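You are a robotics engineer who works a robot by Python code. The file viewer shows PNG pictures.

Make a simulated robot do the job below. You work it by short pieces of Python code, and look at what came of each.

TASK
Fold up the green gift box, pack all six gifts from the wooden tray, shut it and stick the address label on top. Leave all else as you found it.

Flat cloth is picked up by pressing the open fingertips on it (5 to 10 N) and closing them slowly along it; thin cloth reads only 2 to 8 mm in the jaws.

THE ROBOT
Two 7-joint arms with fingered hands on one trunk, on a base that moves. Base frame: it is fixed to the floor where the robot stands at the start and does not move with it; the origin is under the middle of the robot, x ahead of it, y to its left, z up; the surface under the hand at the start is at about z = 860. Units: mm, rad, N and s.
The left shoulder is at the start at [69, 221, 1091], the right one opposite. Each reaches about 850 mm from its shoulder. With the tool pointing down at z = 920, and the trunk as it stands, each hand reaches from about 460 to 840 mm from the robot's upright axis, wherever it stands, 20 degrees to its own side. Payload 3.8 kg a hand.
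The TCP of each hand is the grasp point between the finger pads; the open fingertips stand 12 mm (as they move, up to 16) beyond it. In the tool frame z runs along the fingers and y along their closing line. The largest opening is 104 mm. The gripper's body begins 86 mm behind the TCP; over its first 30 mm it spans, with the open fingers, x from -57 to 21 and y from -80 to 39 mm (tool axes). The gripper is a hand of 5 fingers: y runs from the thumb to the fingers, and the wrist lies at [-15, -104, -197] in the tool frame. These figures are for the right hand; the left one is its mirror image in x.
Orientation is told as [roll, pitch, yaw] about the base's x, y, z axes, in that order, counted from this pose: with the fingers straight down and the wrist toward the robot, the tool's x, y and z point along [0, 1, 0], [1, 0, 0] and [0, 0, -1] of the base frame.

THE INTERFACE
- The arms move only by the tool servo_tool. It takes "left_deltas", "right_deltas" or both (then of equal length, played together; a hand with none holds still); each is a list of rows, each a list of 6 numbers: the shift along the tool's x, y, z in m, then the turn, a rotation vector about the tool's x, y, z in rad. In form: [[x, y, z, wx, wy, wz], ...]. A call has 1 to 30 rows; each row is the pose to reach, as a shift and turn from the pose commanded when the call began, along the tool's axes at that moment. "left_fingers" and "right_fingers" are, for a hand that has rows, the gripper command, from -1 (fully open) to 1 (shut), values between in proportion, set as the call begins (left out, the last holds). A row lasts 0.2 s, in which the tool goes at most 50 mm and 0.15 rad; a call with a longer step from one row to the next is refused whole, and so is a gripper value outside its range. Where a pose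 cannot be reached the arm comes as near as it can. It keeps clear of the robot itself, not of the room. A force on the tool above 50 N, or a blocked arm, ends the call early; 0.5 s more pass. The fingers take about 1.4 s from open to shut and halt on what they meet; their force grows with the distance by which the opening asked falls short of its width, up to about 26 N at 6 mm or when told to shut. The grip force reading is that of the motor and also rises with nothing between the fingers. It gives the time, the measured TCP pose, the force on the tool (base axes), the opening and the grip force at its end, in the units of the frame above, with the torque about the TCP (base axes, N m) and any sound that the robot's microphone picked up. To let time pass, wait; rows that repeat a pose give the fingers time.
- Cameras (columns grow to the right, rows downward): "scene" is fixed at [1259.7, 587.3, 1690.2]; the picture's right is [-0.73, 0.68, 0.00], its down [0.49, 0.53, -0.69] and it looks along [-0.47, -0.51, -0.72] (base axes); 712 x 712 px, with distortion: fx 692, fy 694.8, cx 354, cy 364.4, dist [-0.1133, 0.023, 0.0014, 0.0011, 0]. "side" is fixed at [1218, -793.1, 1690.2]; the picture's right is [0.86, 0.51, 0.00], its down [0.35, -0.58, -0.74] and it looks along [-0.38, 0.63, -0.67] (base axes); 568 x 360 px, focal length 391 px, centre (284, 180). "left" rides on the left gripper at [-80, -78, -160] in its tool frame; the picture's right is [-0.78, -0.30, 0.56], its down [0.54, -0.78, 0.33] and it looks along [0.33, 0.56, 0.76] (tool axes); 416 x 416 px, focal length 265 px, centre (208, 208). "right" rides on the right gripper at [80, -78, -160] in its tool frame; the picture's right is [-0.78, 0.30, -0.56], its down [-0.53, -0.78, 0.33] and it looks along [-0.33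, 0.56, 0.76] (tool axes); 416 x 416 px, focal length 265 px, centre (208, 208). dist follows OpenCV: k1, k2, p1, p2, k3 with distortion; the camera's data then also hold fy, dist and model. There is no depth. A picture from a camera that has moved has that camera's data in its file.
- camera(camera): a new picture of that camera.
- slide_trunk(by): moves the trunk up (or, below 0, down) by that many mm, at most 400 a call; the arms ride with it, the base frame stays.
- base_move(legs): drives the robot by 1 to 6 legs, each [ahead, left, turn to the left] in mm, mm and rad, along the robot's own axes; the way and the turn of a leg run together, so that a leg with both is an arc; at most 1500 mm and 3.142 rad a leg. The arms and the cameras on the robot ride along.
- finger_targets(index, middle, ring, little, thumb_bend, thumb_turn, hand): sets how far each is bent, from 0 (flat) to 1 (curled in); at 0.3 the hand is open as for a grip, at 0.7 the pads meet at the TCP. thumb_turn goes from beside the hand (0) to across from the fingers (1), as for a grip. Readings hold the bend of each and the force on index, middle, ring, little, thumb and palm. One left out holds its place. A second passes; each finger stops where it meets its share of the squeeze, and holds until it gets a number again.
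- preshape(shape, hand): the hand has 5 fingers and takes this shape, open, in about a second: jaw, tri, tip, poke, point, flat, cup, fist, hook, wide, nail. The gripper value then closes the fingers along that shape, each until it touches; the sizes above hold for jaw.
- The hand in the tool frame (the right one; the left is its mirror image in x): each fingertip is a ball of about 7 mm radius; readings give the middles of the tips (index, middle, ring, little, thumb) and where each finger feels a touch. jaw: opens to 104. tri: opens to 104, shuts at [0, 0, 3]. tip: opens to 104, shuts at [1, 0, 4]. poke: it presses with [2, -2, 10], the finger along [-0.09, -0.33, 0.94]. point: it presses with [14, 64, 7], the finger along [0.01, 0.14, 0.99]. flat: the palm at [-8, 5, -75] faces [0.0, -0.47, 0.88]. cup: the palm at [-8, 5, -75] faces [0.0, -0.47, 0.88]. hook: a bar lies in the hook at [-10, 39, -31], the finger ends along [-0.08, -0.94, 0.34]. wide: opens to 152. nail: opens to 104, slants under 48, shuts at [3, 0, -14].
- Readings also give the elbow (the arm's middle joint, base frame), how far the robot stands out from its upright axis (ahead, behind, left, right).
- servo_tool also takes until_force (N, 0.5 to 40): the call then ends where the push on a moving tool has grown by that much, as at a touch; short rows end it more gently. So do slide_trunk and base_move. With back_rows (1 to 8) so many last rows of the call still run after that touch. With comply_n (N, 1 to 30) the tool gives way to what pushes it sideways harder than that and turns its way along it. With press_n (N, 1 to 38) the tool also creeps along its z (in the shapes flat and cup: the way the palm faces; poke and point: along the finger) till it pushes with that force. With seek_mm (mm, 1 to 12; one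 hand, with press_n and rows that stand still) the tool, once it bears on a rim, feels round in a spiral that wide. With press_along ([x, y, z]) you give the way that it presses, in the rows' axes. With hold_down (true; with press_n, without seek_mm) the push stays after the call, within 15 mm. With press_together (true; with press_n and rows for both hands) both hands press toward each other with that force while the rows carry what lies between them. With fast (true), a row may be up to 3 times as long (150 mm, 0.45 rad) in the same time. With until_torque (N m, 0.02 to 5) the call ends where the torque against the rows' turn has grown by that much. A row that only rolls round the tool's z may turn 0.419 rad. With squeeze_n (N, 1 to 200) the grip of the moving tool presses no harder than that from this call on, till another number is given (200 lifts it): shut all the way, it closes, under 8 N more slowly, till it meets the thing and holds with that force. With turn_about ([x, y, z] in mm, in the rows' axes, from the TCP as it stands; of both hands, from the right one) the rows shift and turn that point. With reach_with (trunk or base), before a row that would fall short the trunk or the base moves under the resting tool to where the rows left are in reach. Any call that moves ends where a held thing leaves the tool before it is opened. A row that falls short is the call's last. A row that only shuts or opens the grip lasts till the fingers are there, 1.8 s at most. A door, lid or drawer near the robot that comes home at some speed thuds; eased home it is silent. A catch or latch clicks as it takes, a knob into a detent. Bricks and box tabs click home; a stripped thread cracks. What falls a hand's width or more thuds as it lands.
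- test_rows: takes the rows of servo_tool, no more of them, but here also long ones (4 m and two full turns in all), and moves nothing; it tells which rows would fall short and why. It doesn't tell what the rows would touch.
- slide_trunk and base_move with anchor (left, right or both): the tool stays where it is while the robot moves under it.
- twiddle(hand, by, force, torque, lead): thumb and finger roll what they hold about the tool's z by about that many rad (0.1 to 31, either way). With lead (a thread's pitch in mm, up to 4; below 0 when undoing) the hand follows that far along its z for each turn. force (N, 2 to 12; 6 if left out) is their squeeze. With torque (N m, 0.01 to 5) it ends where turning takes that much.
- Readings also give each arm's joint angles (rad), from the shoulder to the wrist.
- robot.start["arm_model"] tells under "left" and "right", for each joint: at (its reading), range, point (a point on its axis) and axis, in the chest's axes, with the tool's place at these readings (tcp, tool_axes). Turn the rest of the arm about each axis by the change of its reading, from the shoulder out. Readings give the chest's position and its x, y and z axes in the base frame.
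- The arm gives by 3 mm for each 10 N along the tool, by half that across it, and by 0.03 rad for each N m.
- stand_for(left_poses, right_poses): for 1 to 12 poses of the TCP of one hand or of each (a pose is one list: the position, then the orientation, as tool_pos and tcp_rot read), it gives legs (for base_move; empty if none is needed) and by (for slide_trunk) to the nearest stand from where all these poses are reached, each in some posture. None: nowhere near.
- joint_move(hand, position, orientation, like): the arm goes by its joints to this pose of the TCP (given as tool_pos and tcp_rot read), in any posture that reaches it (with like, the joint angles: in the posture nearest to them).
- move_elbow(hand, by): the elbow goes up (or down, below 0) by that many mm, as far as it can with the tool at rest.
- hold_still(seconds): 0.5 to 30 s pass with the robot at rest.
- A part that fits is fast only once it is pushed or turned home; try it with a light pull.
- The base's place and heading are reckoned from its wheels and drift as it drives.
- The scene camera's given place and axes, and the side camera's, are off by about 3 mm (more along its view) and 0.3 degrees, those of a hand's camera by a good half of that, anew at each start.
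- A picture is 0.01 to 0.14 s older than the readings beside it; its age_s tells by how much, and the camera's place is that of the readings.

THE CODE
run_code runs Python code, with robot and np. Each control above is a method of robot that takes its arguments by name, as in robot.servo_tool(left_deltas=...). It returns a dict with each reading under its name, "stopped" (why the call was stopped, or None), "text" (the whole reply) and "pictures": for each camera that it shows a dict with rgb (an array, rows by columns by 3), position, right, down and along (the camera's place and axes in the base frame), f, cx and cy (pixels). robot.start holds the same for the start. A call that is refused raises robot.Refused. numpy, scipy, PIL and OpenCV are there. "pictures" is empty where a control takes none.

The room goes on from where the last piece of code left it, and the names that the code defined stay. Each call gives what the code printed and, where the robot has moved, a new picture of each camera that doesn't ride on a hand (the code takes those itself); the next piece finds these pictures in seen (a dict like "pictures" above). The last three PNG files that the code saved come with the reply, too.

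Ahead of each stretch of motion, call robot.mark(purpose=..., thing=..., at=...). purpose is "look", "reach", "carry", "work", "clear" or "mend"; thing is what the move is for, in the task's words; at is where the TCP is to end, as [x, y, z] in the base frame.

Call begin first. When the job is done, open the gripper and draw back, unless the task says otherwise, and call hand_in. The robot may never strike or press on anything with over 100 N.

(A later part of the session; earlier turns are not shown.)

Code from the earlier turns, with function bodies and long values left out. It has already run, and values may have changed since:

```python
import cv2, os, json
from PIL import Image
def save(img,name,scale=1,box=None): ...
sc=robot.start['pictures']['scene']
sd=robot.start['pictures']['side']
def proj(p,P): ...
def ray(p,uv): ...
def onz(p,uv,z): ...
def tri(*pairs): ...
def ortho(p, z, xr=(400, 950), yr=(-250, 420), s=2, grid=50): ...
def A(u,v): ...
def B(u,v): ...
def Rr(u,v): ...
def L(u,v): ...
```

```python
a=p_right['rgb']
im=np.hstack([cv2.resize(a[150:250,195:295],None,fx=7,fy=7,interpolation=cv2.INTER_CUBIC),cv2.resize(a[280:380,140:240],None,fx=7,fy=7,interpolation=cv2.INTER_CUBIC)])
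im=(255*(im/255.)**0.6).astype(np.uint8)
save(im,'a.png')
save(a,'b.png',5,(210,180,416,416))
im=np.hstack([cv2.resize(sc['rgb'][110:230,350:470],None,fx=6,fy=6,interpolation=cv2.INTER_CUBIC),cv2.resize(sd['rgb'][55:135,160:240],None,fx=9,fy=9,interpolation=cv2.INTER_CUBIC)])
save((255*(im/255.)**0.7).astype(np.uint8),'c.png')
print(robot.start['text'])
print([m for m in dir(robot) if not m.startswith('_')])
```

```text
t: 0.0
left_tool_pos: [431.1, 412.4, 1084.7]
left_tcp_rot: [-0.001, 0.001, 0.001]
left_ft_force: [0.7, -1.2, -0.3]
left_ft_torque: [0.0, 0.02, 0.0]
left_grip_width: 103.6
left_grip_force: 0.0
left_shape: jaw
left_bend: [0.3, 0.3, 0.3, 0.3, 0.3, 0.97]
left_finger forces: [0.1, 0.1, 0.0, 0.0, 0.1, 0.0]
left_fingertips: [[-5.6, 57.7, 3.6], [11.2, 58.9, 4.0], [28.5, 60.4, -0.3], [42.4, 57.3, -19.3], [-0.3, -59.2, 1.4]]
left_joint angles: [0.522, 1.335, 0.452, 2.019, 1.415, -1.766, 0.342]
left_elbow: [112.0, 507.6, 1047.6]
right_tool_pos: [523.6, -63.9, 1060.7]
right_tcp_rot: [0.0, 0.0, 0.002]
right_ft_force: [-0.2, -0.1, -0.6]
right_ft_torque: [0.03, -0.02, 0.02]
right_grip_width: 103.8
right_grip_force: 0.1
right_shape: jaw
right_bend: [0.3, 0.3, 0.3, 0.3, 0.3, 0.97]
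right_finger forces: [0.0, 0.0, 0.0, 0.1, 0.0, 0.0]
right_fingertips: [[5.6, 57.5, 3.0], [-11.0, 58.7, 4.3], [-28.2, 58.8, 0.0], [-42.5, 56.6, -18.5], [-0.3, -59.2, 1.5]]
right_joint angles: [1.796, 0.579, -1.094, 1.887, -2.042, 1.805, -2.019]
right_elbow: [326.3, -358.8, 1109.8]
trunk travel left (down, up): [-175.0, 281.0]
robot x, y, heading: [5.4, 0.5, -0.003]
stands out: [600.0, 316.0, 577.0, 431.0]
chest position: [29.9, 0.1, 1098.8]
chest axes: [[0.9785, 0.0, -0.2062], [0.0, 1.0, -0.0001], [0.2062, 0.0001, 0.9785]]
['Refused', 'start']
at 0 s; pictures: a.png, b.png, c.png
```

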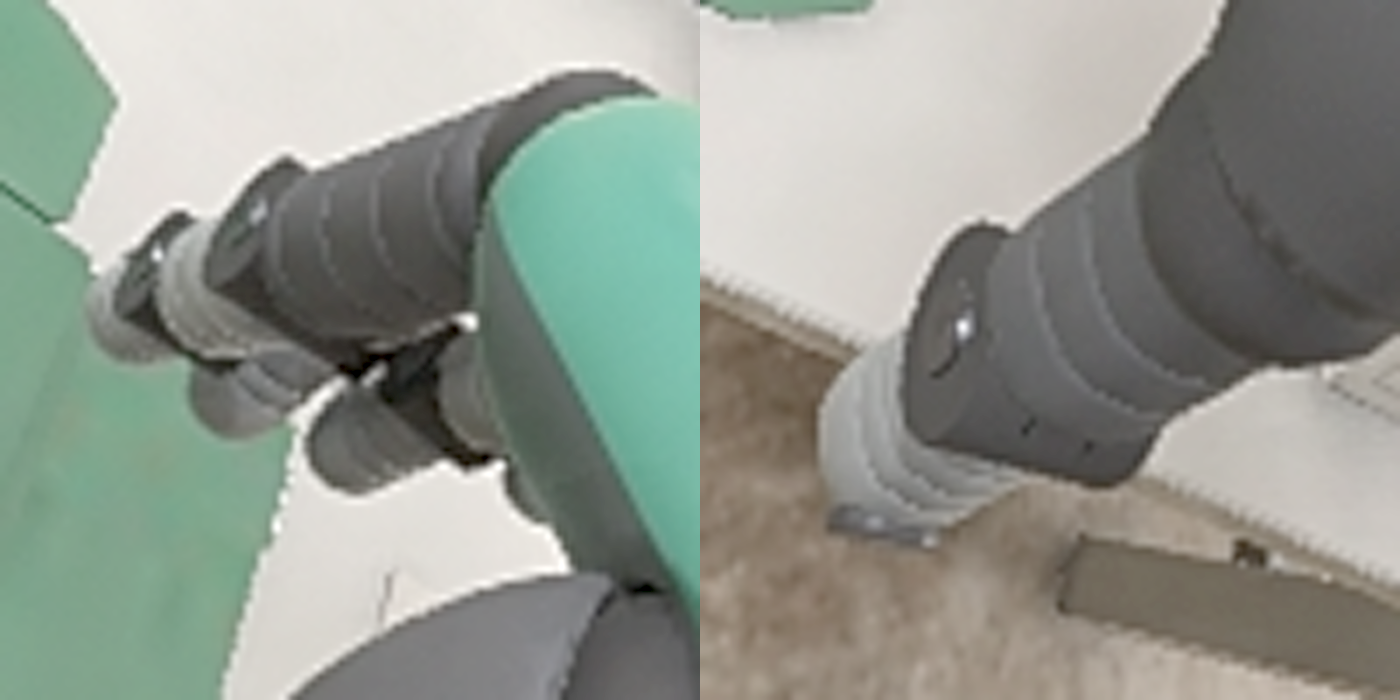

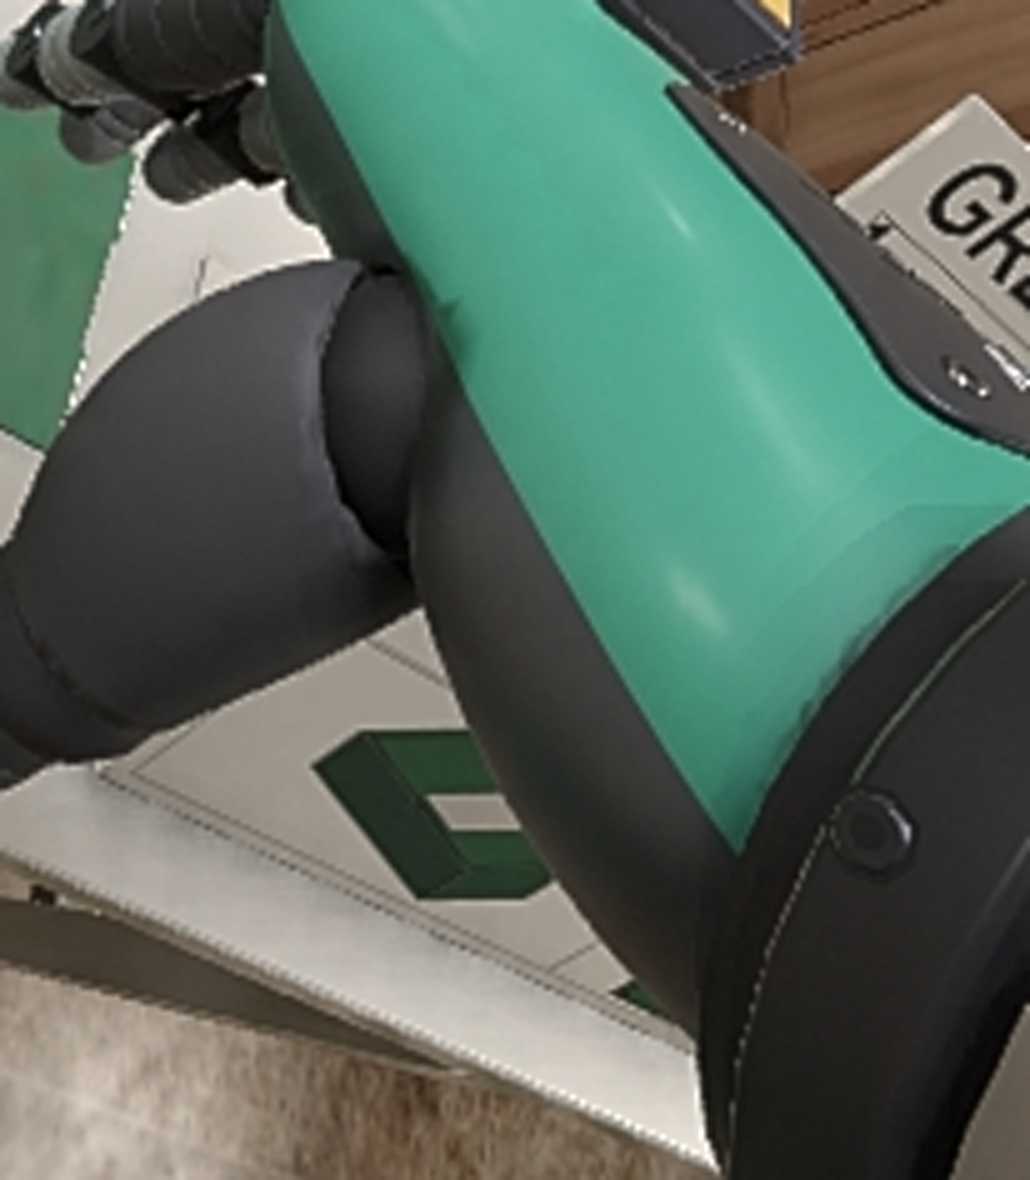

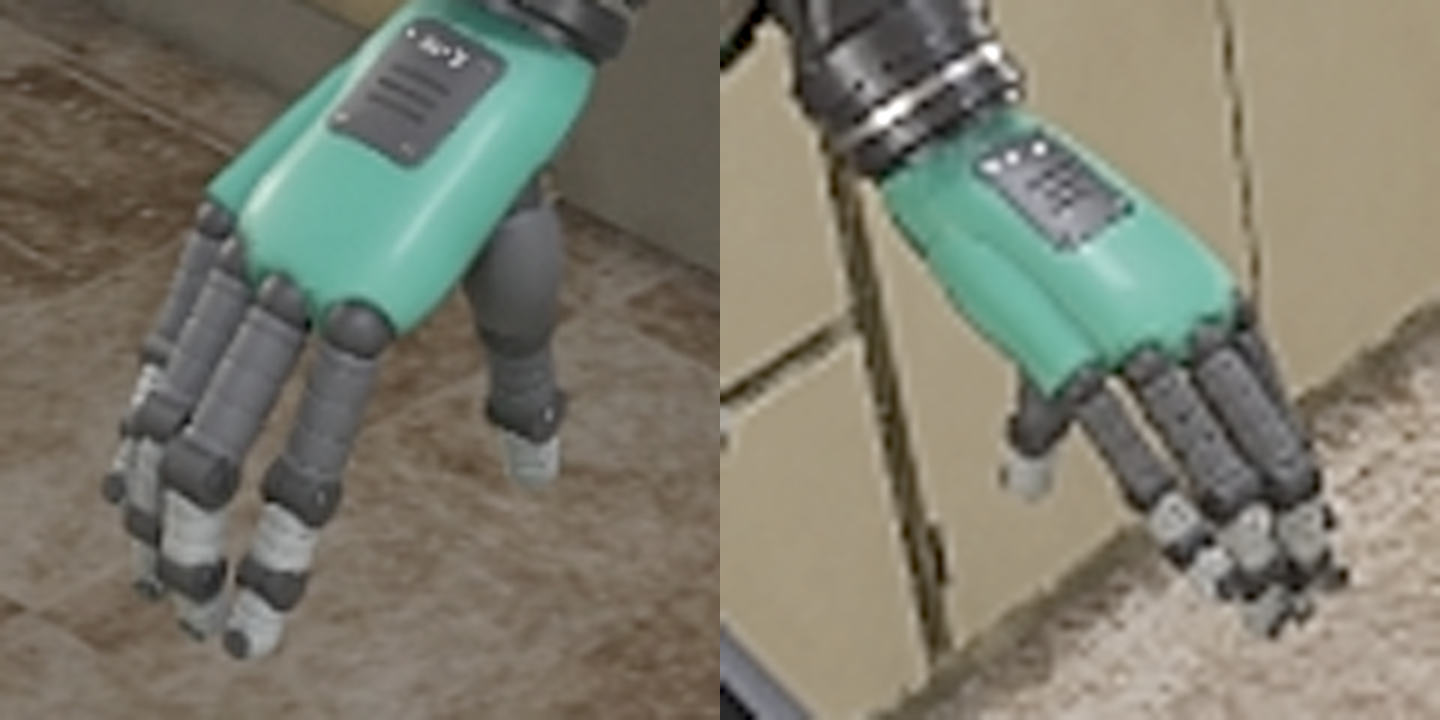

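```python
from scipy.spatial.transform import Rotation as Rot, Slerp
from scipy.optimize import least_squares
R0=np.array([[0,1,0],[1,0,0],[0,0,-1.]]).T
def rpy2R(r): return Rot.from_euler('xyz',r).as_matrix()@R0
def R2rpy(R): return Rot.from_matrix(R@R0.T).as_euler('xyz')
def RX(a): return Rot.from_euler('x',a,degrees=True).as_matrix()
def RY(a): return Rot.from_euler('y',a,degrees=True).as_matrix()
def RZ(a): return Rot.from_euler('z',a,degrees=True).as_matrix()
def ori(yaw=0,tilt=0,lean=0,spin=0):
    # tilt>0: fingers point forward (toward the finger side); lean: about forward axis; yaw about vertical
    return RZ(yaw)@RX(lean)@RY(-tilt)@RZ(spin)@R0
st=robot.start
def pose(h,s=None):
    s=s or st
    return np.array(s[h+'_tool_pos'],float),rpy2R(s[h+'_tcp_rot'])
AM=robot.start['arm_model']
def fk_chest(h,q):
    m=AM[h];R=np.eye(3);t=np.zeros(3);pts=[]
    for i in range(7):
        p=np.array(m['point'][i]);a=np.array(m['axis'][i]);a=a/np.linalg.norm(a)
        pts.append(R@p+t)
        Ri=Rot.from_rotvec(a*(q[i]-m['at'][i])).as_matrix()
        t=R@(p-Ri@p)+t;R=R@Ri
    return R@np.array(m['tcp'])+t,R@np.array(m['tool_axes']).T,np.array(pts)
def chest(s=None):
    s=s or st
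    return np.array(s['chest position']),np.array(s['chest axes']).T
def fk(h,q,ch=None):
    c,C=ch or chest();p,R,pts=fk_chest(h,q)
    return C@p+c,C@R,pts@C.T+c
def ik(h,p,R,q0=None,ch=None,w=3.):
    q0=np.array(q0 if q0 is not None else st[h+'_joint angles'],float)
    rg=np.array(AM[h]['range']);lo=rg[:,0]+.03;hi=rg[:,1]-.03
    def f(q):
        a,b,_=fk(h,q,ch)
        return np.r_[a-p,200*Rot.from_matrix(b@R.T).as_rotvec(),w*0.1*(q-q0)]
    r=least_squares(f,np.clip(q0,lo+1e-3,hi-1e-3),bounds=(lo,hi),max_nfev=60)
    e=f(r.x)
    return r.x,np.linalg.norm(e[:3]),np.linalg.norm(e[3:6])/200,float(np.min(np.minimum(r.x-lo,hi-r.x)))
for h in ['left','right']:
    print(fk(h,st[h+'_joint angles'])[0],pose(h)[0]);print(fk(h,st[h+'_joint angles'])[2].round())
# easel
save(sc['rgb'],'a.png',4,(120,70,360,300));save(sd['rgb'],'b.png',4,(40,130,250,360))
print(tri((sc,(135.5,81)),(sd,(56,274))))
print(onz(sc,(339,248),863),onz(sc,(262.5,291),863),onz(sc,(144,203),863))
save(sc['rgb'],'c.png',6,(385,490,550,660))
```

```text
[ 430.70868073  412.32720581 1084.89506773] [ 431.1  412.4 1084.7]
[[  69.  152. 1091.]
 [  69.  221. 1091.]
 [  75.  306. 1071.]
 [ 111.  508. 1046.]
 [ 188.  501. 1124.]
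 [ 326.  427. 1282.]
 [ 359.  427. 1238.]]
[ 523.5861034   -64.48589033 1060.94109495] [ 523.6  -63.9 1060.7]
[[  69. -152. 1091.]
 [  69. -221. 1091.]
 [ 142. -269. 1092.]
 [ 327. -359. 1109.]
 [ 376. -275. 1160.]
 [ 419.  -80. 1258.]
 [ 452.  -80. 1214.]]
(array([ 684.7, -662.8, 1123.2]), [2.0, 2.0])
[ 526.27843877 -245.41969979  863.        ] [ 717.30546081 -244.73552986  863.        ] [ 725.73321041 -659.47794216  863.        ]
at 0 s; pictures: a.png, b.png, c.png
```

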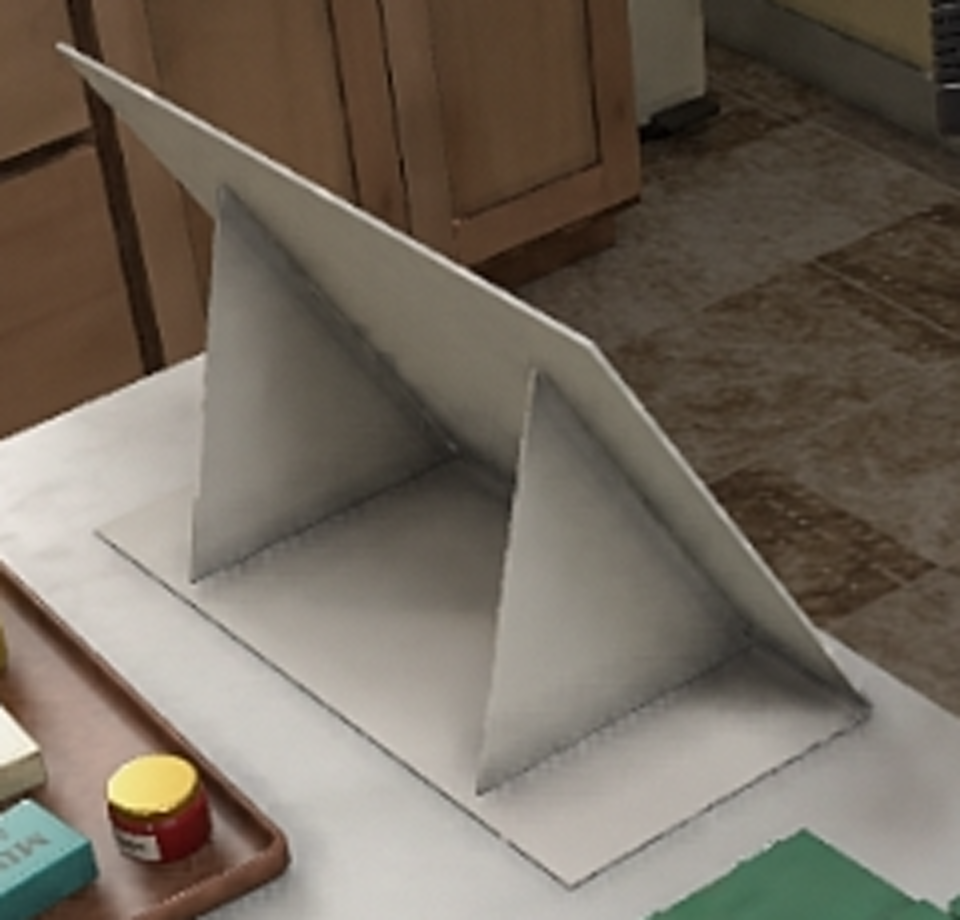

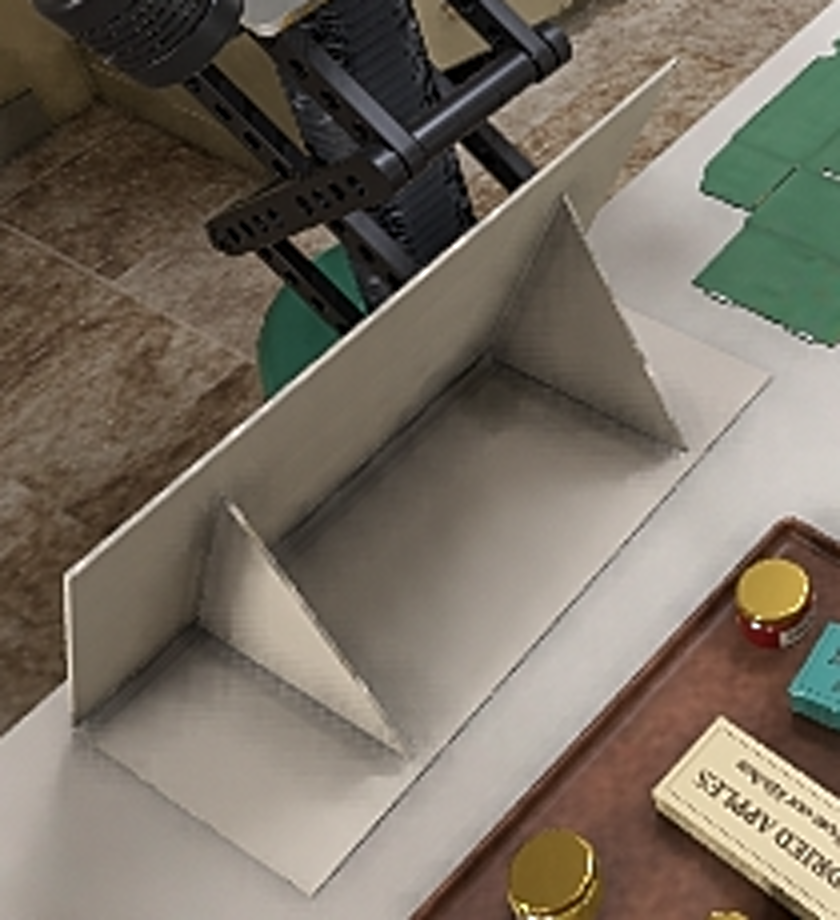

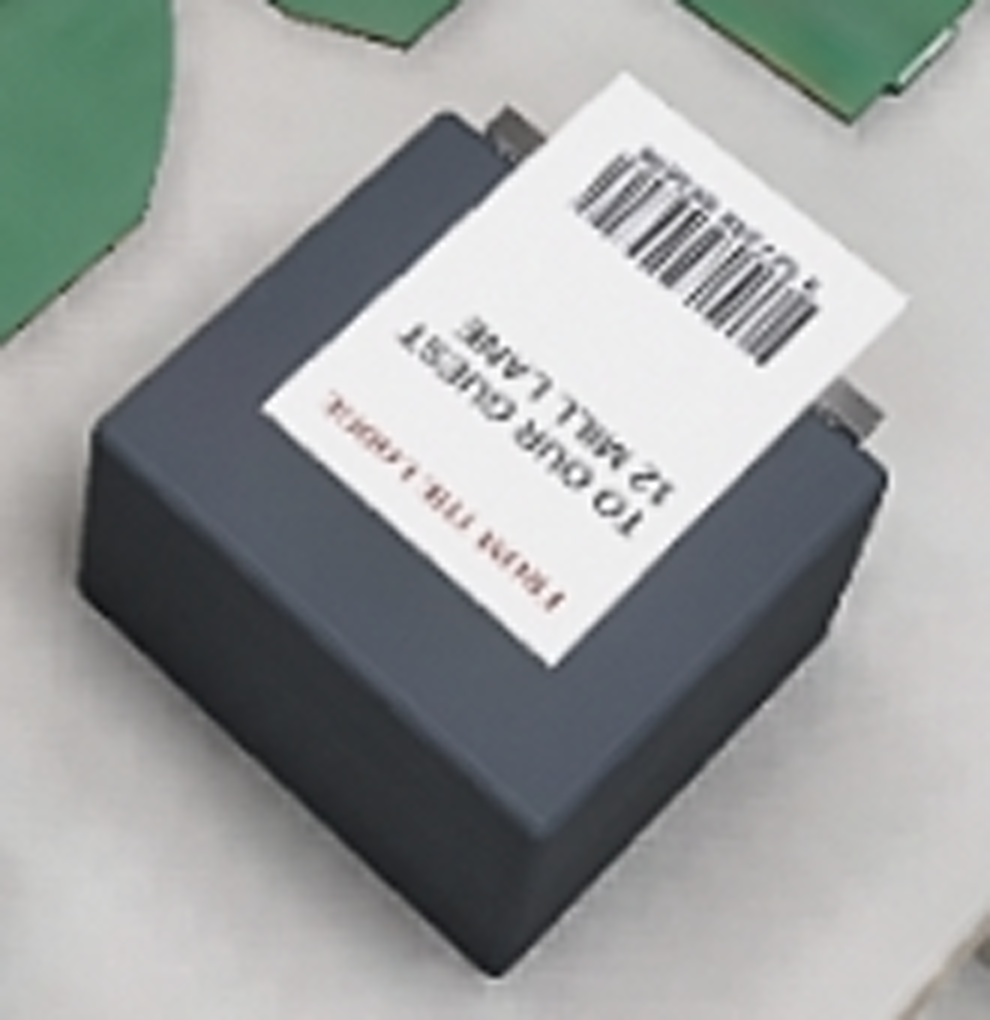

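```python
CAM={'right':dict(p=np.array([80,-78,-160.])),'left':dict(p=np.array([-80,-78,-160.]))}
for h,pp in (('right',p_right),('left',p_left)):
    P,R=pose(h)
    CAM[h]=dict(p=R.T@(pp['position']-P),right=R.T@pp['right'],down=R.T@pp['down'],along=R.T@pp['along'])
print(CAM)
def vcam(h,P,R):
    c=CAM[h];return dict(position=P+R@c['p'],right=R@c['right'],down=R@c['down'],along=R@c['along'],f=264.9,cx=208,cy=208)
mask=np.zeros((416,416),np.uint8)
cv2.fillPoly(mask,[np.array([[205,190],[235,172],[285,158],[345,195],[416,255],[416,416],[350,416],[345,380],[295,300],[230,330],[175,358],[155,350],[175,310],[215,280],[240,240],[275,228],[240,220]])],1)
BL=np.array([527,-245,863.]);BR=np.array([535,-662,863.]);TL=np.array([677,-245,1123.])
pts=np.array([BL+a*(BR-BL)+b*(TL-BL) for a in np.linspace(0.02,.98,7) for b in np.linspace(0.02,.98,5)])
P0,Rr0=pose('right');res=[]
rng=np.random.default_rng(0)
for i in range(40000):
    P=rng.uniform([330,-560,980],[560,-150,1250]);yaw=rng.uniform(-70,10);tilt=rng.uniform(-10,40);lean=rng.uniform(-20,20)
    if P[0]>527+(P[2]-863)*0.577-130: continue
    R=ori(yaw,tilt,lean);c=vcam('right',P,R);uv=proj(c,pts)
    if np.isnan(uv).any() or uv.min()<3 or uv.max()>412: continue
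    if mask[uv[:,1].astype(int),uv[:,0].astype(int)].any(): continue
    g=uv.reshape(7,5,2);du=np.linalg.norm(np.diff(g,axis=0),axis=2).min()/66.7;dv=np.linalg.norm(np.diff(g,axis=1),axis=2).min()/72
    res.append((min(du,dv),np.linalg.norm(P-P0),np.degrees(Rot.from_matrix(R@Rr0.T).magnitude()),*P,yaw,tilt,lean))
res=np.array(res);print(len(res))
for r in res[np.argsort(-(res[:,0]-res[:,1]*0.0006))][:12]:
    print(r.round(2),[np.round(x,2) for x in ik('right',r[3:6],ori(*r[6:9]))])
```

```text
{'right': {'p': array([  79.7552407 ,  -77.54064471, -161.2       ]), 'right': array([-0.77599265,  0.29554861, -0.5572    ]), 'down': array([-0.53434613, -0.77747025,  0.3318    ]), 'along': array([-0.33511113,  0.55523089,  0.7612    ])}, 'left': {'p': array([ -78.68164267,  -78.83892132, -160.24263974]), 'right': array([-0.77464483, -0.2974183 ,  0.55797262]), 'down': array([ 0.53670824, -0.77603252,  0.33133966]), 'along': array([0.33450571, 0.55619544, 0.76081006])}}
740
[ 3.00000e-01  2.00910e+02  6.95400e+01  4.72480e+02 -2.04570e+02
  1.19472e+03 -6.90100e+01 -8.49000e+00  1.10600e+01] [array([ 2.75,  0.75, -1.84,  1.71, -1.37,  1.98, -1.1 ]), np.float64(0.0), np.float64(0.0), np.float64(0.0)]
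[ 2.70000e-01  1.78350e+02  5.56300e+01  4.42890e+02 -1.88400e+02
  1.15966e+03 -5.51600e+01 -7.65000e+00  3.06000e+00] [array([ 2.69,  0.78, -1.79,  1.84, -1.35,  1.98, -1.25]), np.float64(0.0), np.float64(0.0), np.float64(0.0)]
[ 2.90000e-01  2.17680e+02  6.03400e+01  4.25670e+02 -2.41880e+02
  1.13891e+03 -6.00900e+01 -2.76000e+00  5.28000e+00] [array([ 2.8 ,  0.95, -1.91,  2.04, -1.43,  1.98, -1.19]), np.float64(0.0), np.float64(0.0), np.float64(0.0)]
[ 2.70000e-01  1.91700e+02  6.92300e+01  4.76880e+02 -2.05540e+02
  1.18113e+03 -6.90200e+01 -2.37000e+00  5.14000e+00] [array([ 2.81,  0.64, -1.98,  1.68, -1.36,  1.98, -1.14]), np.float64(0.0), np.float64(0.0), np.float64(0.0)]
[ 3.30000e-01  2.79870e+02  5.84300e+01  4.15720e+02 -2.77850e+02
  1.20531e+03 -5.74100e+01 -8.75000e+00  1.26200e+01] [array([ 2.93,  1.07, -1.88,  1.91, -1.38,  1.98, -1.4 ]), np.float64(0.0), np.float64(0.0), np.float64(0.0)]
[ 2.90000e-01  2.26930e+02  6.94900e+01  5.10280e+02 -2.50770e+02
  1.18877e+03 -6.89100e+01 -4.58000e+00 -4.73000e+00] [array([ 2.8 ,  0.54, -2.16,  1.39, -1.33,  1.98, -1.46]), np.float64(0.0), np.float64(0.0), np.float64(0.0)]
[ 2.90000e-01  2.14600e+02  6.43600e+01  4.81050e+02 -2.40260e+02
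  1.17532e+03 -6.41200e+01 -3.62000e+00 -1.06000e+00] [array([ 2.8 ,  0.69, -2.03,  1.64, -1.38,  1.98, -1.36]), np.float64(0.0), np.float64(0.0), np.float64(0.0)]
[ 2.90000e-01  2.25460e+02  6.06300e+01  4.29350e+02 -2.25900e+02
  1.18602e+03 -6.02100e+01 -5.36000e+00  7.80000e+00] [array([ 2.87,  0.87, -1.89,  1.89, -1.35,  1.98, -1.23]), np.float64(0.0), np.float64(0.0), np.float64(0.0)]
[ 2.80000e-01  2.12020e+02  6.86800e+01  4.26230e+02 -1.96070e+02
  1.19486e+03 -6.79300e+01 -4.35000e+00  1.23600e+01] [array([ 2.9 ,  0.77, -1.9 ,  1.89, -1.29,  1.98, -1.  ]), np.float64(0.0), np.float64(0.0), np.float64(0.0)]
[ 3.60000e-01  3.52240e+02  4.59800e+01  3.52230e+02 -3.45600e+02
  1.18461e+03 -4.40400e+01 -8.54000e+00  1.40700e+01] [array([ 2.94,  1.49, -1.74,  2.1 , -1.43,  1.98, -1.77]), np.float64(12.02), np.float64(0.07), np.float64(0.0)]
[ 2.70000e-01  2.04930e+02  6.24100e+01  4.70850e+02 -2.07550e+02
  1.19701e+03 -6.20900e+01 -5.69000e+00  7.20000e-01] [array([ 2.83,  0.63, -1.99,  1.61, -1.3 ,  1.98, -1.34]), np.float64(0.0), np.float64(0.0), np.float64(0.0)]
[ 3.10000e-01  2.61890e+02  5.26400e+01  4.09110e+02 -2.75860e+02
  1.16341e+03 -5.23900e+01 -4.34000e+00  3.07000e+00] [array([ 2.93,  1.05, -1.97,  2.01, -1.41,  1.98, -1.46]), np.float64(0.0), np.float64(0.0), np.float64(0.0)]
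at 0 s; pictures: none, as the robot has not moved
```

```python
np.set_printoptions(suppress=True,linewidth=200,precision=2)
from scipy.optimize import minimize
def view(v):
    P=v[:3];R=ori(*v[3:6]);c=vcam('right',P,R);uv=proj(c,pts)
    if np.isnan(uv).any() or uv.min()<2 or uv.max()>413: return -1
    if mask[uv[:,1].astype(int),uv[:,0].astype(int)].any(): return -1
    g=uv.reshape(7,5,2);du=np.linalg.norm(np.diff(g,axis=0),axis=2).min()/66.7;dv=np.linalg.norm(np.diff(g,axis=1),axis=2).min()/72
    return min(du,dv)
res=[]
for i in range(60000):
    v=rng.uniform([300,-520,900,-80,-10,-40],[520,-150,1200,10,60,40])
    if v[0]>527+(v[2]-863)*0.577-110: continue
    s=view(v)
    if s>0: res.append((s,np.linalg.norm(v[:3]-P0),np.degrees(Rot.from_matrix(ori(*v[3:6])@Rr0.T).magnitude()),*v))
res=np.array(res);print(len(res))
for r in res[np.argsort(-(res[:,0]-res[:,1]*0.0005))][:14]:
    q,e,ea,m=ik('right',r[3:6],ori(*r[6:9]));print(r,q,round(e),round(m,2))
```

```text
837
[   0.29  182.64   71.72  519.07 -208.5  1172.18  -71.43   -6.98    2.6 ] [ 2.67  0.57 -1.96  1.46 -1.38  1.98 -1.23] 0 0.0
[   0.32  249.13   58.37  407.13 -249.29 1179.56  -57.29   -9.06   13.  ] [ 2.82  1.08 -1.77  2.02 -1.37  1.98 -1.27] 0 0.0
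[   0.35  311.49   51.64  332.77 -294.16 1147.82  -47.93   -4.26   21.04] [ 1.08  1.79  0.13  2.38 -1.3   1.79 -1.47] 0 0.1
[   0.32  269.93   56.99  418.43 -286.48 1171.43  -56.57   -7.32    4.77] [ 2.94  1.05 -1.99  1.94 -1.4   1.98 -1.44] 1 0.0
[   0.31  247.92   62.29  497.18 -272.02 1192.81  -61.31   -9.45   -2.12] [ 2.78  0.71 -2.03  1.47 -1.38  1.98 -1.57] 0 0.0
[   0.27  168.22   77.6   501.21 -210.07 1140.89  -76.28    2.18   13.05] [ 2.67  0.67 -1.93  1.79 -1.53  1.98 -0.88] 0 0.0
[   0.35  326.98   50.79  334.68 -308.66 1167.08  -48.55   -6.77   16.81] [ 0.92  1.96  0.22  2.25 -1.2   1.75 -1.59] 0 0.23
[   0.28  199.46   52.66  441.67 -214.45 1162.71  -51.85   -8.72   -0.26] [ 2.74  0.82 -1.85  1.82 -1.34  1.98 -1.4 ] 0 0.0
[   0.33  301.46   50.69  304.47 -259.88 1127.42  -45.73   -0.89   22.6 ] [ 2.94  1.5  -1.62  2.48 -1.29  1.98 -1.3 ] 10 0.0
[   0.26  165.03   66.96  405.75 -156.93 1129.2   -63.51    1.78   20.92] [ 2.67  0.82 -1.67  2.23 -1.45  1.98 -0.67] 0 0.0
[   0.24  129.12   66.74  458.87 -153.65 1127.24  -65.78    1.42   10.24] [ 2.64  0.64 -1.81  1.93 -1.45  1.98 -0.86] 0 0.0
[   0.28  222.06   56.89  475.1  -241.06 1185.5   -54.92   -9.35   -7.85] [ 2.83  0.65 -2.08  1.53 -1.29  1.98 -1.61] 0 0.0
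[   0.28  214.57   58.61  487.67 -226.73 1195.74  -56.5    -9.91   -8.11] [ 2.82  0.56 -2.1   1.42 -1.25  1.98 -1.62] 0 0.0
[   0.26  190.8    67.07  446.73 -219.37 1140.21  -65.57    5.29   10.42] [ 2.79  0.81 -1.93  2.04 -1.51  1.98 -0.98] 0 0.0
at 0 s; pictures: none, as the robot has not moved
```

```python
def card(p,s=2.5,m=20):
    u=(BR-BL)/np.linalg.norm(BR-BL);v=(TL-BL)/np.linalg.norm(TL-BL)
    a=np.arange(-m,417+m,1/s);b=np.arange(300+m,-m,-1/s);Bm,Am=np.meshgrid(b,a,indexing='ij')
    Q=BL+Am[...,None]*u+Bm[...,None]*v
    uv=np.nan_to_num(proj(p,Q.reshape(-1,3)),nan=-10).reshape(Am.shape+(2,)).astype(np.float32)
    return cv2.remap(p['rgb'],uv[...,0],uv[...,1],cv2.INTER_CUBIC)
save(card(p_right),'a.png')
# best frontal views, partial cover allowed
def view2(v):
    P=v[:3];R=ori(*v[3:6]);c=vcam('right',P,R);uv=np.nan_to_num(proj(c,pts),nan=-99)
    ok=(uv.min(1)>2)&(uv.max(1)<413);u=np.clip(uv,0,415).astype(int);ok&=mask[u[:,1],u[:,0]]==0
    g=uv.reshape(7,5,2);du=np.linalg.norm(np.diff(g,axis=0),axis=2).min()/66.7;dv=np.linalg.norm(np.diff(g,axis=1),axis=2).min()/72
    return ok.mean(),min(du,dv)
res=[]
for i in range(60000):
    v=rng.uniform([280,-600,880,-70,-10,-50],[480,-200,1200,20,70,40])
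    if v[0]>527+max(0,(v[2]-863))*0.577-110: continue
    o,s=view2(v)
    if o>0.94: res.append((s,o,np.linalg.norm(v[:3]-P0),*v))
res=np.array(res);print(len(res))
for r in res[np.argsort(-(res[:,0]-res[:,2]*0.0002))][:14]:
    q,e,ea,m=ik('right',r[3:6],ori(*r[6:9]));print(r,q,round(e),round(m,2))
```

```text
1821
[   0.65    0.94  508.96  339.63 -523.84  943.86    3.09   29.09   38.59] [-0.17  0.53  1.28  2.02 -1.57  1.48 -2.97] 24 0.0
[   0.61    0.94  378.92  361.31 -367.95  903.24    7.47   39.48   37.94] [ 1.46  2.35 -1.91  2.38 -2.38 -0.42 -2.  ] 0 0.1
[   0.56    0.94  557.78  357.27 -595.48 1090.33    2.14   26.13   34.54] [ 0.14  0.98  1.29  1.64 -1.57  1.71 -2.97] 17 0.0
[   0.55    0.94  544.66  319.7  -568.95 1061.89   -1.38   14.34   32.12] [ 0.1   0.95  1.33  1.72 -1.57  1.9  -2.97] 15 0.0
[   0.55    0.97  568.79  311.42 -589.75 1016.24    3.9    22.42   34.01] [ 0.03  0.81  1.39  1.75 -1.57  1.82 -2.97] 31 0.0
[   0.54    0.94  551.9   298.97 -567.63 1041.03   -2.65   19.59   36.01] [ 0.08  0.81  1.43  1.79 -1.57  1.89 -2.97] 14 0.0
[   0.47    0.94  307.56  377.16 -299.6   928.04  -15.11   32.77   38.71] [ 1.97  2.41 -2.22  2.48 -2.83 -0.01 -1.6 ] 44 0.0
[   0.52    0.94  574.12  292.55 -586.5  1004.78    4.66   33.49   25.47] [ 2.94  2.47 -1.63  1.98 -1.57  1.57 -2.97] 39 0.0
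[   0.49    0.94  450.66  318.77 -462.7  1106.57  -27.16   -1.24   36.31] [ 2.37  2.16 -1.32  2.07 -1.27  1.55 -2.46] 0 0.38
[   0.51    0.94  523.79  293.96 -534.66 1058.94    2.44   27.97   17.9 ] [ 2.94  2.37 -1.58  2.11 -1.53  1.66 -2.97] 25 0.0
[   0.52    0.94  574.22  287.25 -576.9   957.3    12.86   36.04   28.91] [-0.04  0.58  1.45  1.94 -1.57  1.73 -2.97] 54 0.0
[   0.5     0.94  547.37  352.82 -577.51 1142.29    5.42   16.4     9.88] [ 2.91  1.91 -1.65  1.76 -1.57  1.72 -2.97] 31 0.0
[   0.49    0.94  521.28  302.58 -533.32 1110.91   -9.5    29.13   35.48] [ 2.65  2.37 -1.44  2.02 -1.31  1.38 -2.88] 0 0.09
[   0.49    0.94  570.12  350.58 -597.8  1160.97   12.22   18.09   11.16] [ 2.94  1.86 -1.63  1.66 -1.52  1.74 -2.97] 44 0.0
at 0 s; pictures: a.png
```

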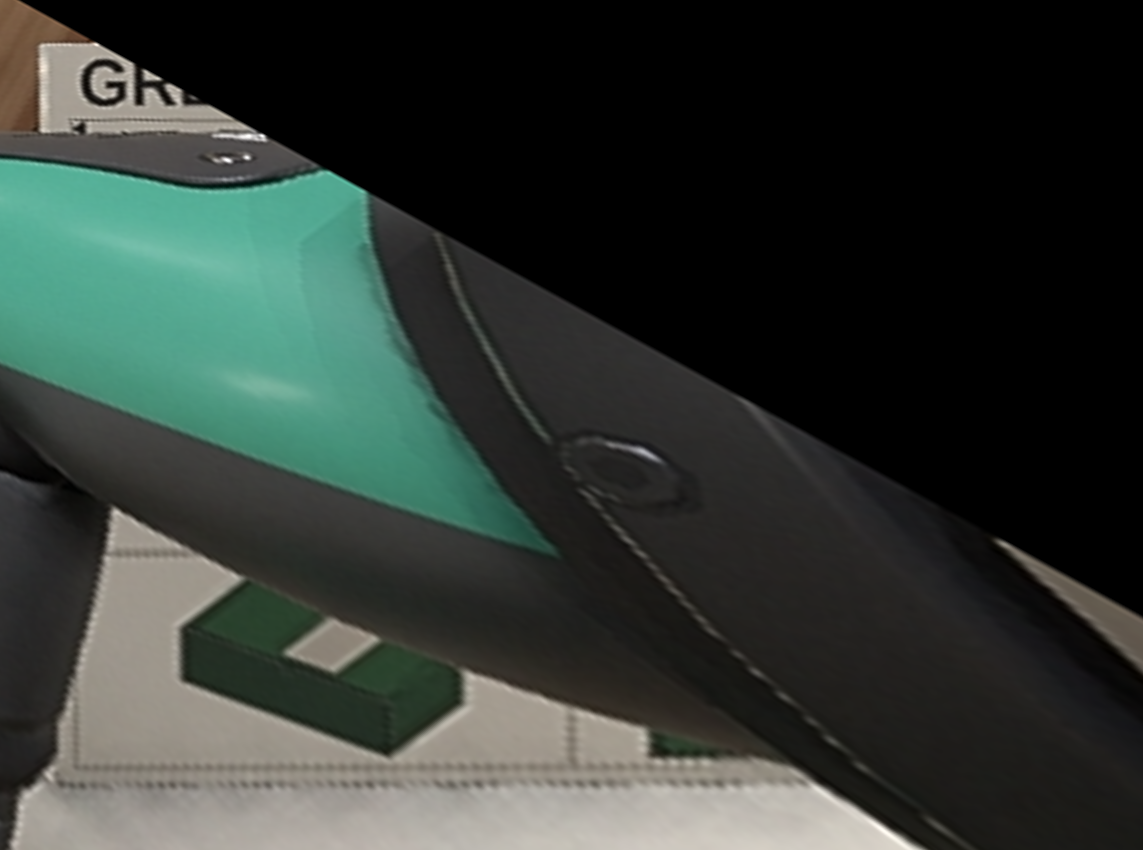

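```python
from scipy.interpolate import CubicSpline, PchipInterpolator
from scipy.spatial.transform import RotationSpline
CMD={h:pose(h) for h in ('left','right')}
LOG=[]
def upd(r):
    global st
    st=dict(st);st.update({k:v for k,v in r.items() if k not in('pictures',)});LOG.append({k:v for k,v in r.items() if k!='pictures'})
    return r
def rows_of(h,poses):
    P,R=CMD[h]
    return [list(map(float,np.r_[R.T@(p-P)/1000,Rot.from_matrix(R.T@r).as_rotvec()])) for p,r in poses]
def dense(start,wps,blend=40):
    # polyline through waypoints with rounded corners; returns dense P, R
    Ps=[np.asarray(start[0],float)]+[np.asarray(w[0],float) for w in wps];Rs=[start[1]]+[w[1] for w in wps]
    L=[max(np.linalg.norm(Ps[i+1]-Ps[i]),300*Rot.from_matrix(Rs[i].T@Rs[i+1]).magnitude(),1e-3) for i in range(len(wps))]
    s=np.r_[0,np.cumsum(L)];sl=Slerp(s,Rot.from_matrix(Rs))
    u=np.linspace(0,s[-1],max(200,int(s[-1])));P=np.stack([np.interp(u,s,np.array(Ps)[:,k]) for k in range(3)],1);Q=sl(u).as_quat()
    for i in range(1,len(Q)):
        if Q[i]@Q[i-1]<0:Q[i]*=-1
    if blend>0 and len(wps)>1:
        du=u[1];X=np.c_[P,Q];Y=X.copy()
        for i in range(len(u)):
            k=int(min(blend/du,i,len(u)-1-i))
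            if k>0:Y[i]=X[i-k:i+k+1].mean(0)
        P=Y[:,:3];Q=Y[:,3:]
    return P,Rot.from_quat(Q)
def sample(P,Q,n=None,v=40,w=0.125,ease=True):
    d=np.maximum(np.linalg.norm(np.diff(P,axis=0),axis=1)/v,(Q[:-1].inv()*Q[1:]).magnitude()/w)+1e-9
    s=np.r_[0,np.cumsum(d)]
    def prof(n):
        sp=np.ones(n)
        if ease and n>=4: sp[0]=.45;sp[-1]=.3;sp[-2]=.7;sp[1]=.85
        return sp
    if n is None:
        n=1
        while prof(n).sum()<s[-1]:n+=1
    t=np.cumsum(prof(n));t=t/t[-1]*s[-1];t[-1]=s[-1]
    Pp=np.stack([np.interp(t,s,P[:,k]) for k in range(3)],1);Rr_=Slerp(s,Q)(np.clip(t,0,s[-1])).as_matrix()
    return list(zip(Pp,Rr_))
def plan(left=None,right=None,v=40,w=0.125,blend=30,ease=True,n=None):
    D={h:dense(CMD[h],wp,blend) for h,wp in (('left',left),('right',right)) if wp}
    if n is None:n=max(len(sample(*D[h],v=v,w=w,ease=ease)) for h in D)
    return {h:sample(*D[h],n=n,v=v,w=w,ease=ease) for h in D}
def show(r=None,hs=('left','right'),tips=False):
    r=r or st
    print('t',r.get('t'),'stopped',r.get('stopped'),'| sound',[ (k,r[k]) for k in r if 'sound' in k or 'heard' in k])
    for h in hs:
        print(' ',h,'pos',r[h+'_tool_pos'],'rot',r[h+'_tcp_rot'],'F',r[h+'_ft_force'],'w',r[h+'_grip_width'],'ff',r[h+'_finger forces'],'q',np.round(r[h+'_joint angles'],2),'elb',np.round(r[h+'_elbow']))
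        if tips: print('    bend',r[h+'_bend'],'tips(base)',tipsb(h,r).round(1).tolist())
def tipsb(h,r=None):
    r=r or st;P,R=pose(h,r);return np.array(r[h+'_fingertips'])@R.T+P
def sync(*hs):
    for h in hs or('left','right'):CMD[h]=pose(h)
def play(pl,lf=None,rf=None,**kw):
    n=len(next(iter(pl.values())));i=0;r=None
    while i<n:
        a={h+'_deltas':rows_of(h,pl[h][i:i+30]) for h in pl}
        if lf is not None and i==0:a['left_fingers']=lf
        if rf is not None and i==0:a['right_fingers']=rf
        r=upd(robot.servo_tool(**a,**kw))
        if r['stopped'] or 'press_n' in kw or 'comply_n' in kw: 
            sync(*pl.keys())
            if r['stopped']:break
        else:
            for h in pl:CMD[h]=pl[h][min(i+29,n-1)]
        i+=30
    return r
def test(pl):
    n=len(next(iter(pl.values())));idx=np.unique(np.linspace(0,n-1,min(n,30)).round().astype(int))
    r=robot.test_rows(**{h+'_deltas':rows_of(h,[pl[h][i] for i in idx]) for h in pl});print(n,'rows:',r['text'][:900]);return r
def cam(c): return robot.camera(camera=c)['pictures'][c]
for v in ([340,-440,1090,-20,4,36],[345,-440,1060,-15,12,38],[335,-450,1100,-25,0,36],[350,-420,1040,-12,16,38]):
    print(v,view2(np.array(v,float)),ik('right',np.array(v[:3],float),ori(*v[3:])))
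pl=plan(right=[([400,-290,1080],ori(-12,2,20)),([335,-450,1100],ori(-25,0,36))],blend=60)
r=test(pl)
```

```text
[340, -440, 1090, -20, 4, 36] (np.float64(0.8285714285714286), np.float64(0.516296176058617)) (array([ 2.36,  2.19, -1.4 ,  2.15, -1.27,  1.41, -2.52]), np.float64(0.0007287656100502237), np.float64(5.354246561435975e-06), 0.33329834322282714)
[345, -440, 1060, -15, 12, 38] (np.float64(0.8571428571428571), np.float64(0.5427716175227074)) (array([ 0.35,  0.65,  1.17,  2.23, -1.77,  1.98, -2.61]), np.float64(0.0014635130997859667), np.float64(5.019213235273602e-07), 1.375566327510569e-12)
[335, -450, 1100, -25, 0, 36] (np.float64(0.8857142857142857), np.float64(0.505252762795085)) (array([ 2.34,  2.15, -1.35,  2.1 , -1.27,  1.48, -2.46]), np.float64(0.0006915311937733769), np.float64(4.9282531967915954e-06), 0.38024439550403244)
[350, -420, 1040, -12, 16, 38] (np.float64(0.8571428571428571), np.float64(0.5582864019452032)) (array([ 0.38,  0.49,  1.15,  2.32, -1.84,  1.98, -2.68]), np.float64(0.0013436341798856101), np.float64(1.4635558369970306e-06), 4.614086890342151e-13)
13 rows: every row is in reach
right fingertips at the last pose, as now bent (base frame): [[390.0, -470.0, 1101.0], [385.0, -482.0, 1090.0], [379.0, -496.0, 1083.0], [367.0, -517.0, 1090.0], [282.0, -425.0, 1098.0]]
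at 0 s; pictures: scene, side
```

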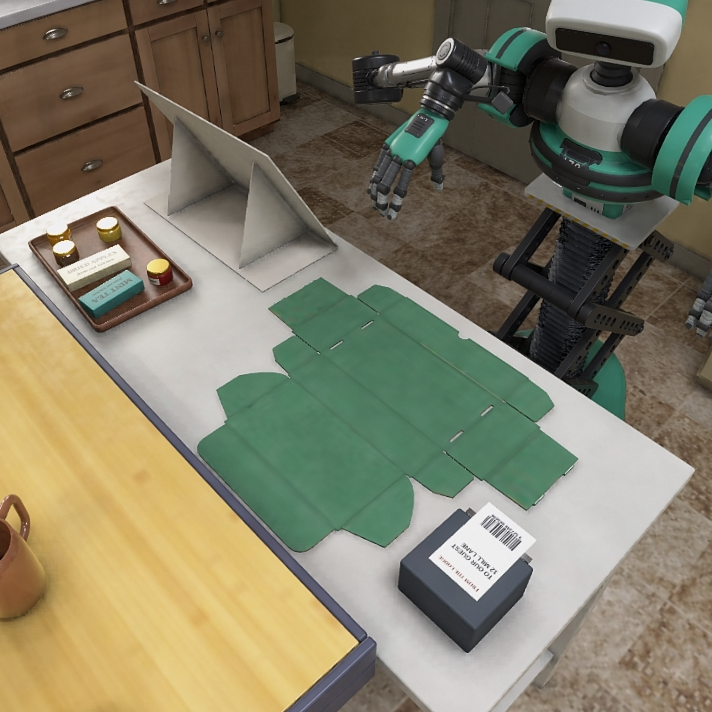

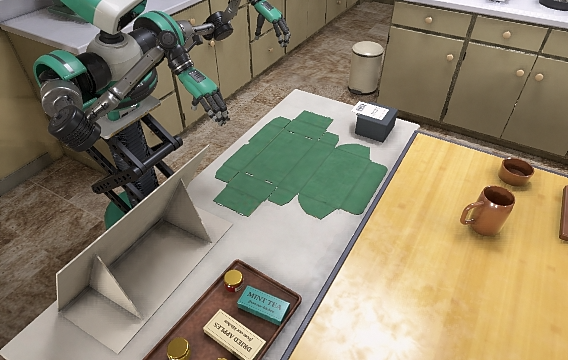

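```python
pl=plan(right=[([400,-290,1080],ori(-12,2,20)),([319,-463,1106],ori(-27,-1,36))],blend=60)
robot.mark(purpose='look',thing='instruction card of the green gift box',at=[319,-463,1106])
r=play(pl,rf=0.2);show(tips=True);print(r['text'])
pc=cam('right');save(card(pc,3),'a.png');save(pc['rgb'],'b.png',3)
```

```text
t 3.1 stopped None | sound []
  left pos [430.9, 412.3, 1085.0] rot [-0.001, 0.001, 0.001] F [0.4, -1.1, 0.2] w 103.6 ff [0.0, 0.0, 0.1, 0.1, 0.1, 0.0] q [ 0.53  1.34  0.45  2.02  1.42 -1.77  0.34] elb [ 110.  506. 1047.]
    bend [0.3, 0.3, 0.3, 0.3, 0.3, 0.97] tips(base) [[488.6, 406.8, 1081.3], [489.8, 423.6, 1080.9], [491.3, 440.9, 1085.2], [488.2, 454.8, 1104.2], [371.7, 411.9, 1083.7]]
  right pos [317.2, -463.6, 1106.6] rot [0.626, 0.016, -0.461] F [0.5, 0.1, 0.0] w 40.9 ff [0.1, 0.0, 0.0, 0.1, 0.0, 0.0] q [ 1.86  2.28 -1.06  2.07 -1.03  1.28 -2.59] elb [-104. -459. 1090.]
    bend [0.54, 0.54, 0.54, 0.54, 0.54, 1.0] tips(base) [[345.7, -469.0, 1106.4], [339.7, -481.3, 1096.6], [333.9, -496.4, 1090.0], [326.5, -514.5, 1091.1], [292.0, -448.9, 1105.2]]
t: 3.1
left_tool_pos: [430.9, 412.3, 1085.0]
left_tcp_rot: [-0.001, 0.001, 0.001]
left_ft_force: [0.4, -1.1, 0.2]
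left_ft_torque: [0.04, -0.03, 0.0]
left_grip_width: 103.6
left_grip_force: 0.1
left_shape: jaw
left_bend: [0.3, 0.3, 0.3, 0.3, 0.3, 0.97]
left_finger forces: [0.0, 0.0, 0.1, 0.1, 0.1, 0.0]
left_fingertips: [[-5.6, 57.7, 3.6], [11.2, 58.9, 4.0], [28.5, 60.4, -0.3], [42.4, 57.3, -19.3], [-0.3, -59.2, 1.4]]
left_joint angles: [0.527, 1.34, 0.452, 2.018, 1.421, -1.768, 0.344]
left_elbow: [110.5, 505.7, 1047.2]
right_tool_pos: [317.2, -463.6, 1106.6]
right_tcp_rot: [0.626, 0.016, -0.461]
right_ft_force: [0.5, 0.1, 0.0]
right_ft_torque: [0.01, -0.01, -0.01]
right_grip_width: 40.9
right_grip_force: 0.0
right_shape: jaw
right_bend: [0.54, 0.54, 0.54, 0.54, 0.54, 1.0]
right_finger forces: [0.1, 0.0, 0.0, 0.1, 0.0, 0.0]
right_fingertips: [[6.5, 27.9, 4.4], [-10.3, 28.2, 4.3], [-27.2, 29.8, 0.2], [-42.4, 31.2, -12.1], [0.5, -29.1, 2.7]]
right_joint angles: [1.859, 2.285, -1.063, 2.066, -1.035, 1.285, -2.59]
right_elbow: [-103.9, -459.3, 1090.5]
right joints allow a turn about the tool's z of: [2.618, -0.349]
trunk travel left (down, up): [-175.0, 281.0]
robot x, y, heading: [5.4, 0.5, -0.003]
stands out: [507.0, 316.0, 577.0, 582.0]
chest position: [30.2, 0.9, 1098.7]
chest axes: [[0.9782, 0.0, -0.2078], [0.0, 1.0, 0.0], [0.2078, 0.0, 0.9782]]
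at 3 s; pictures: scene, side, a.png, b.png
```

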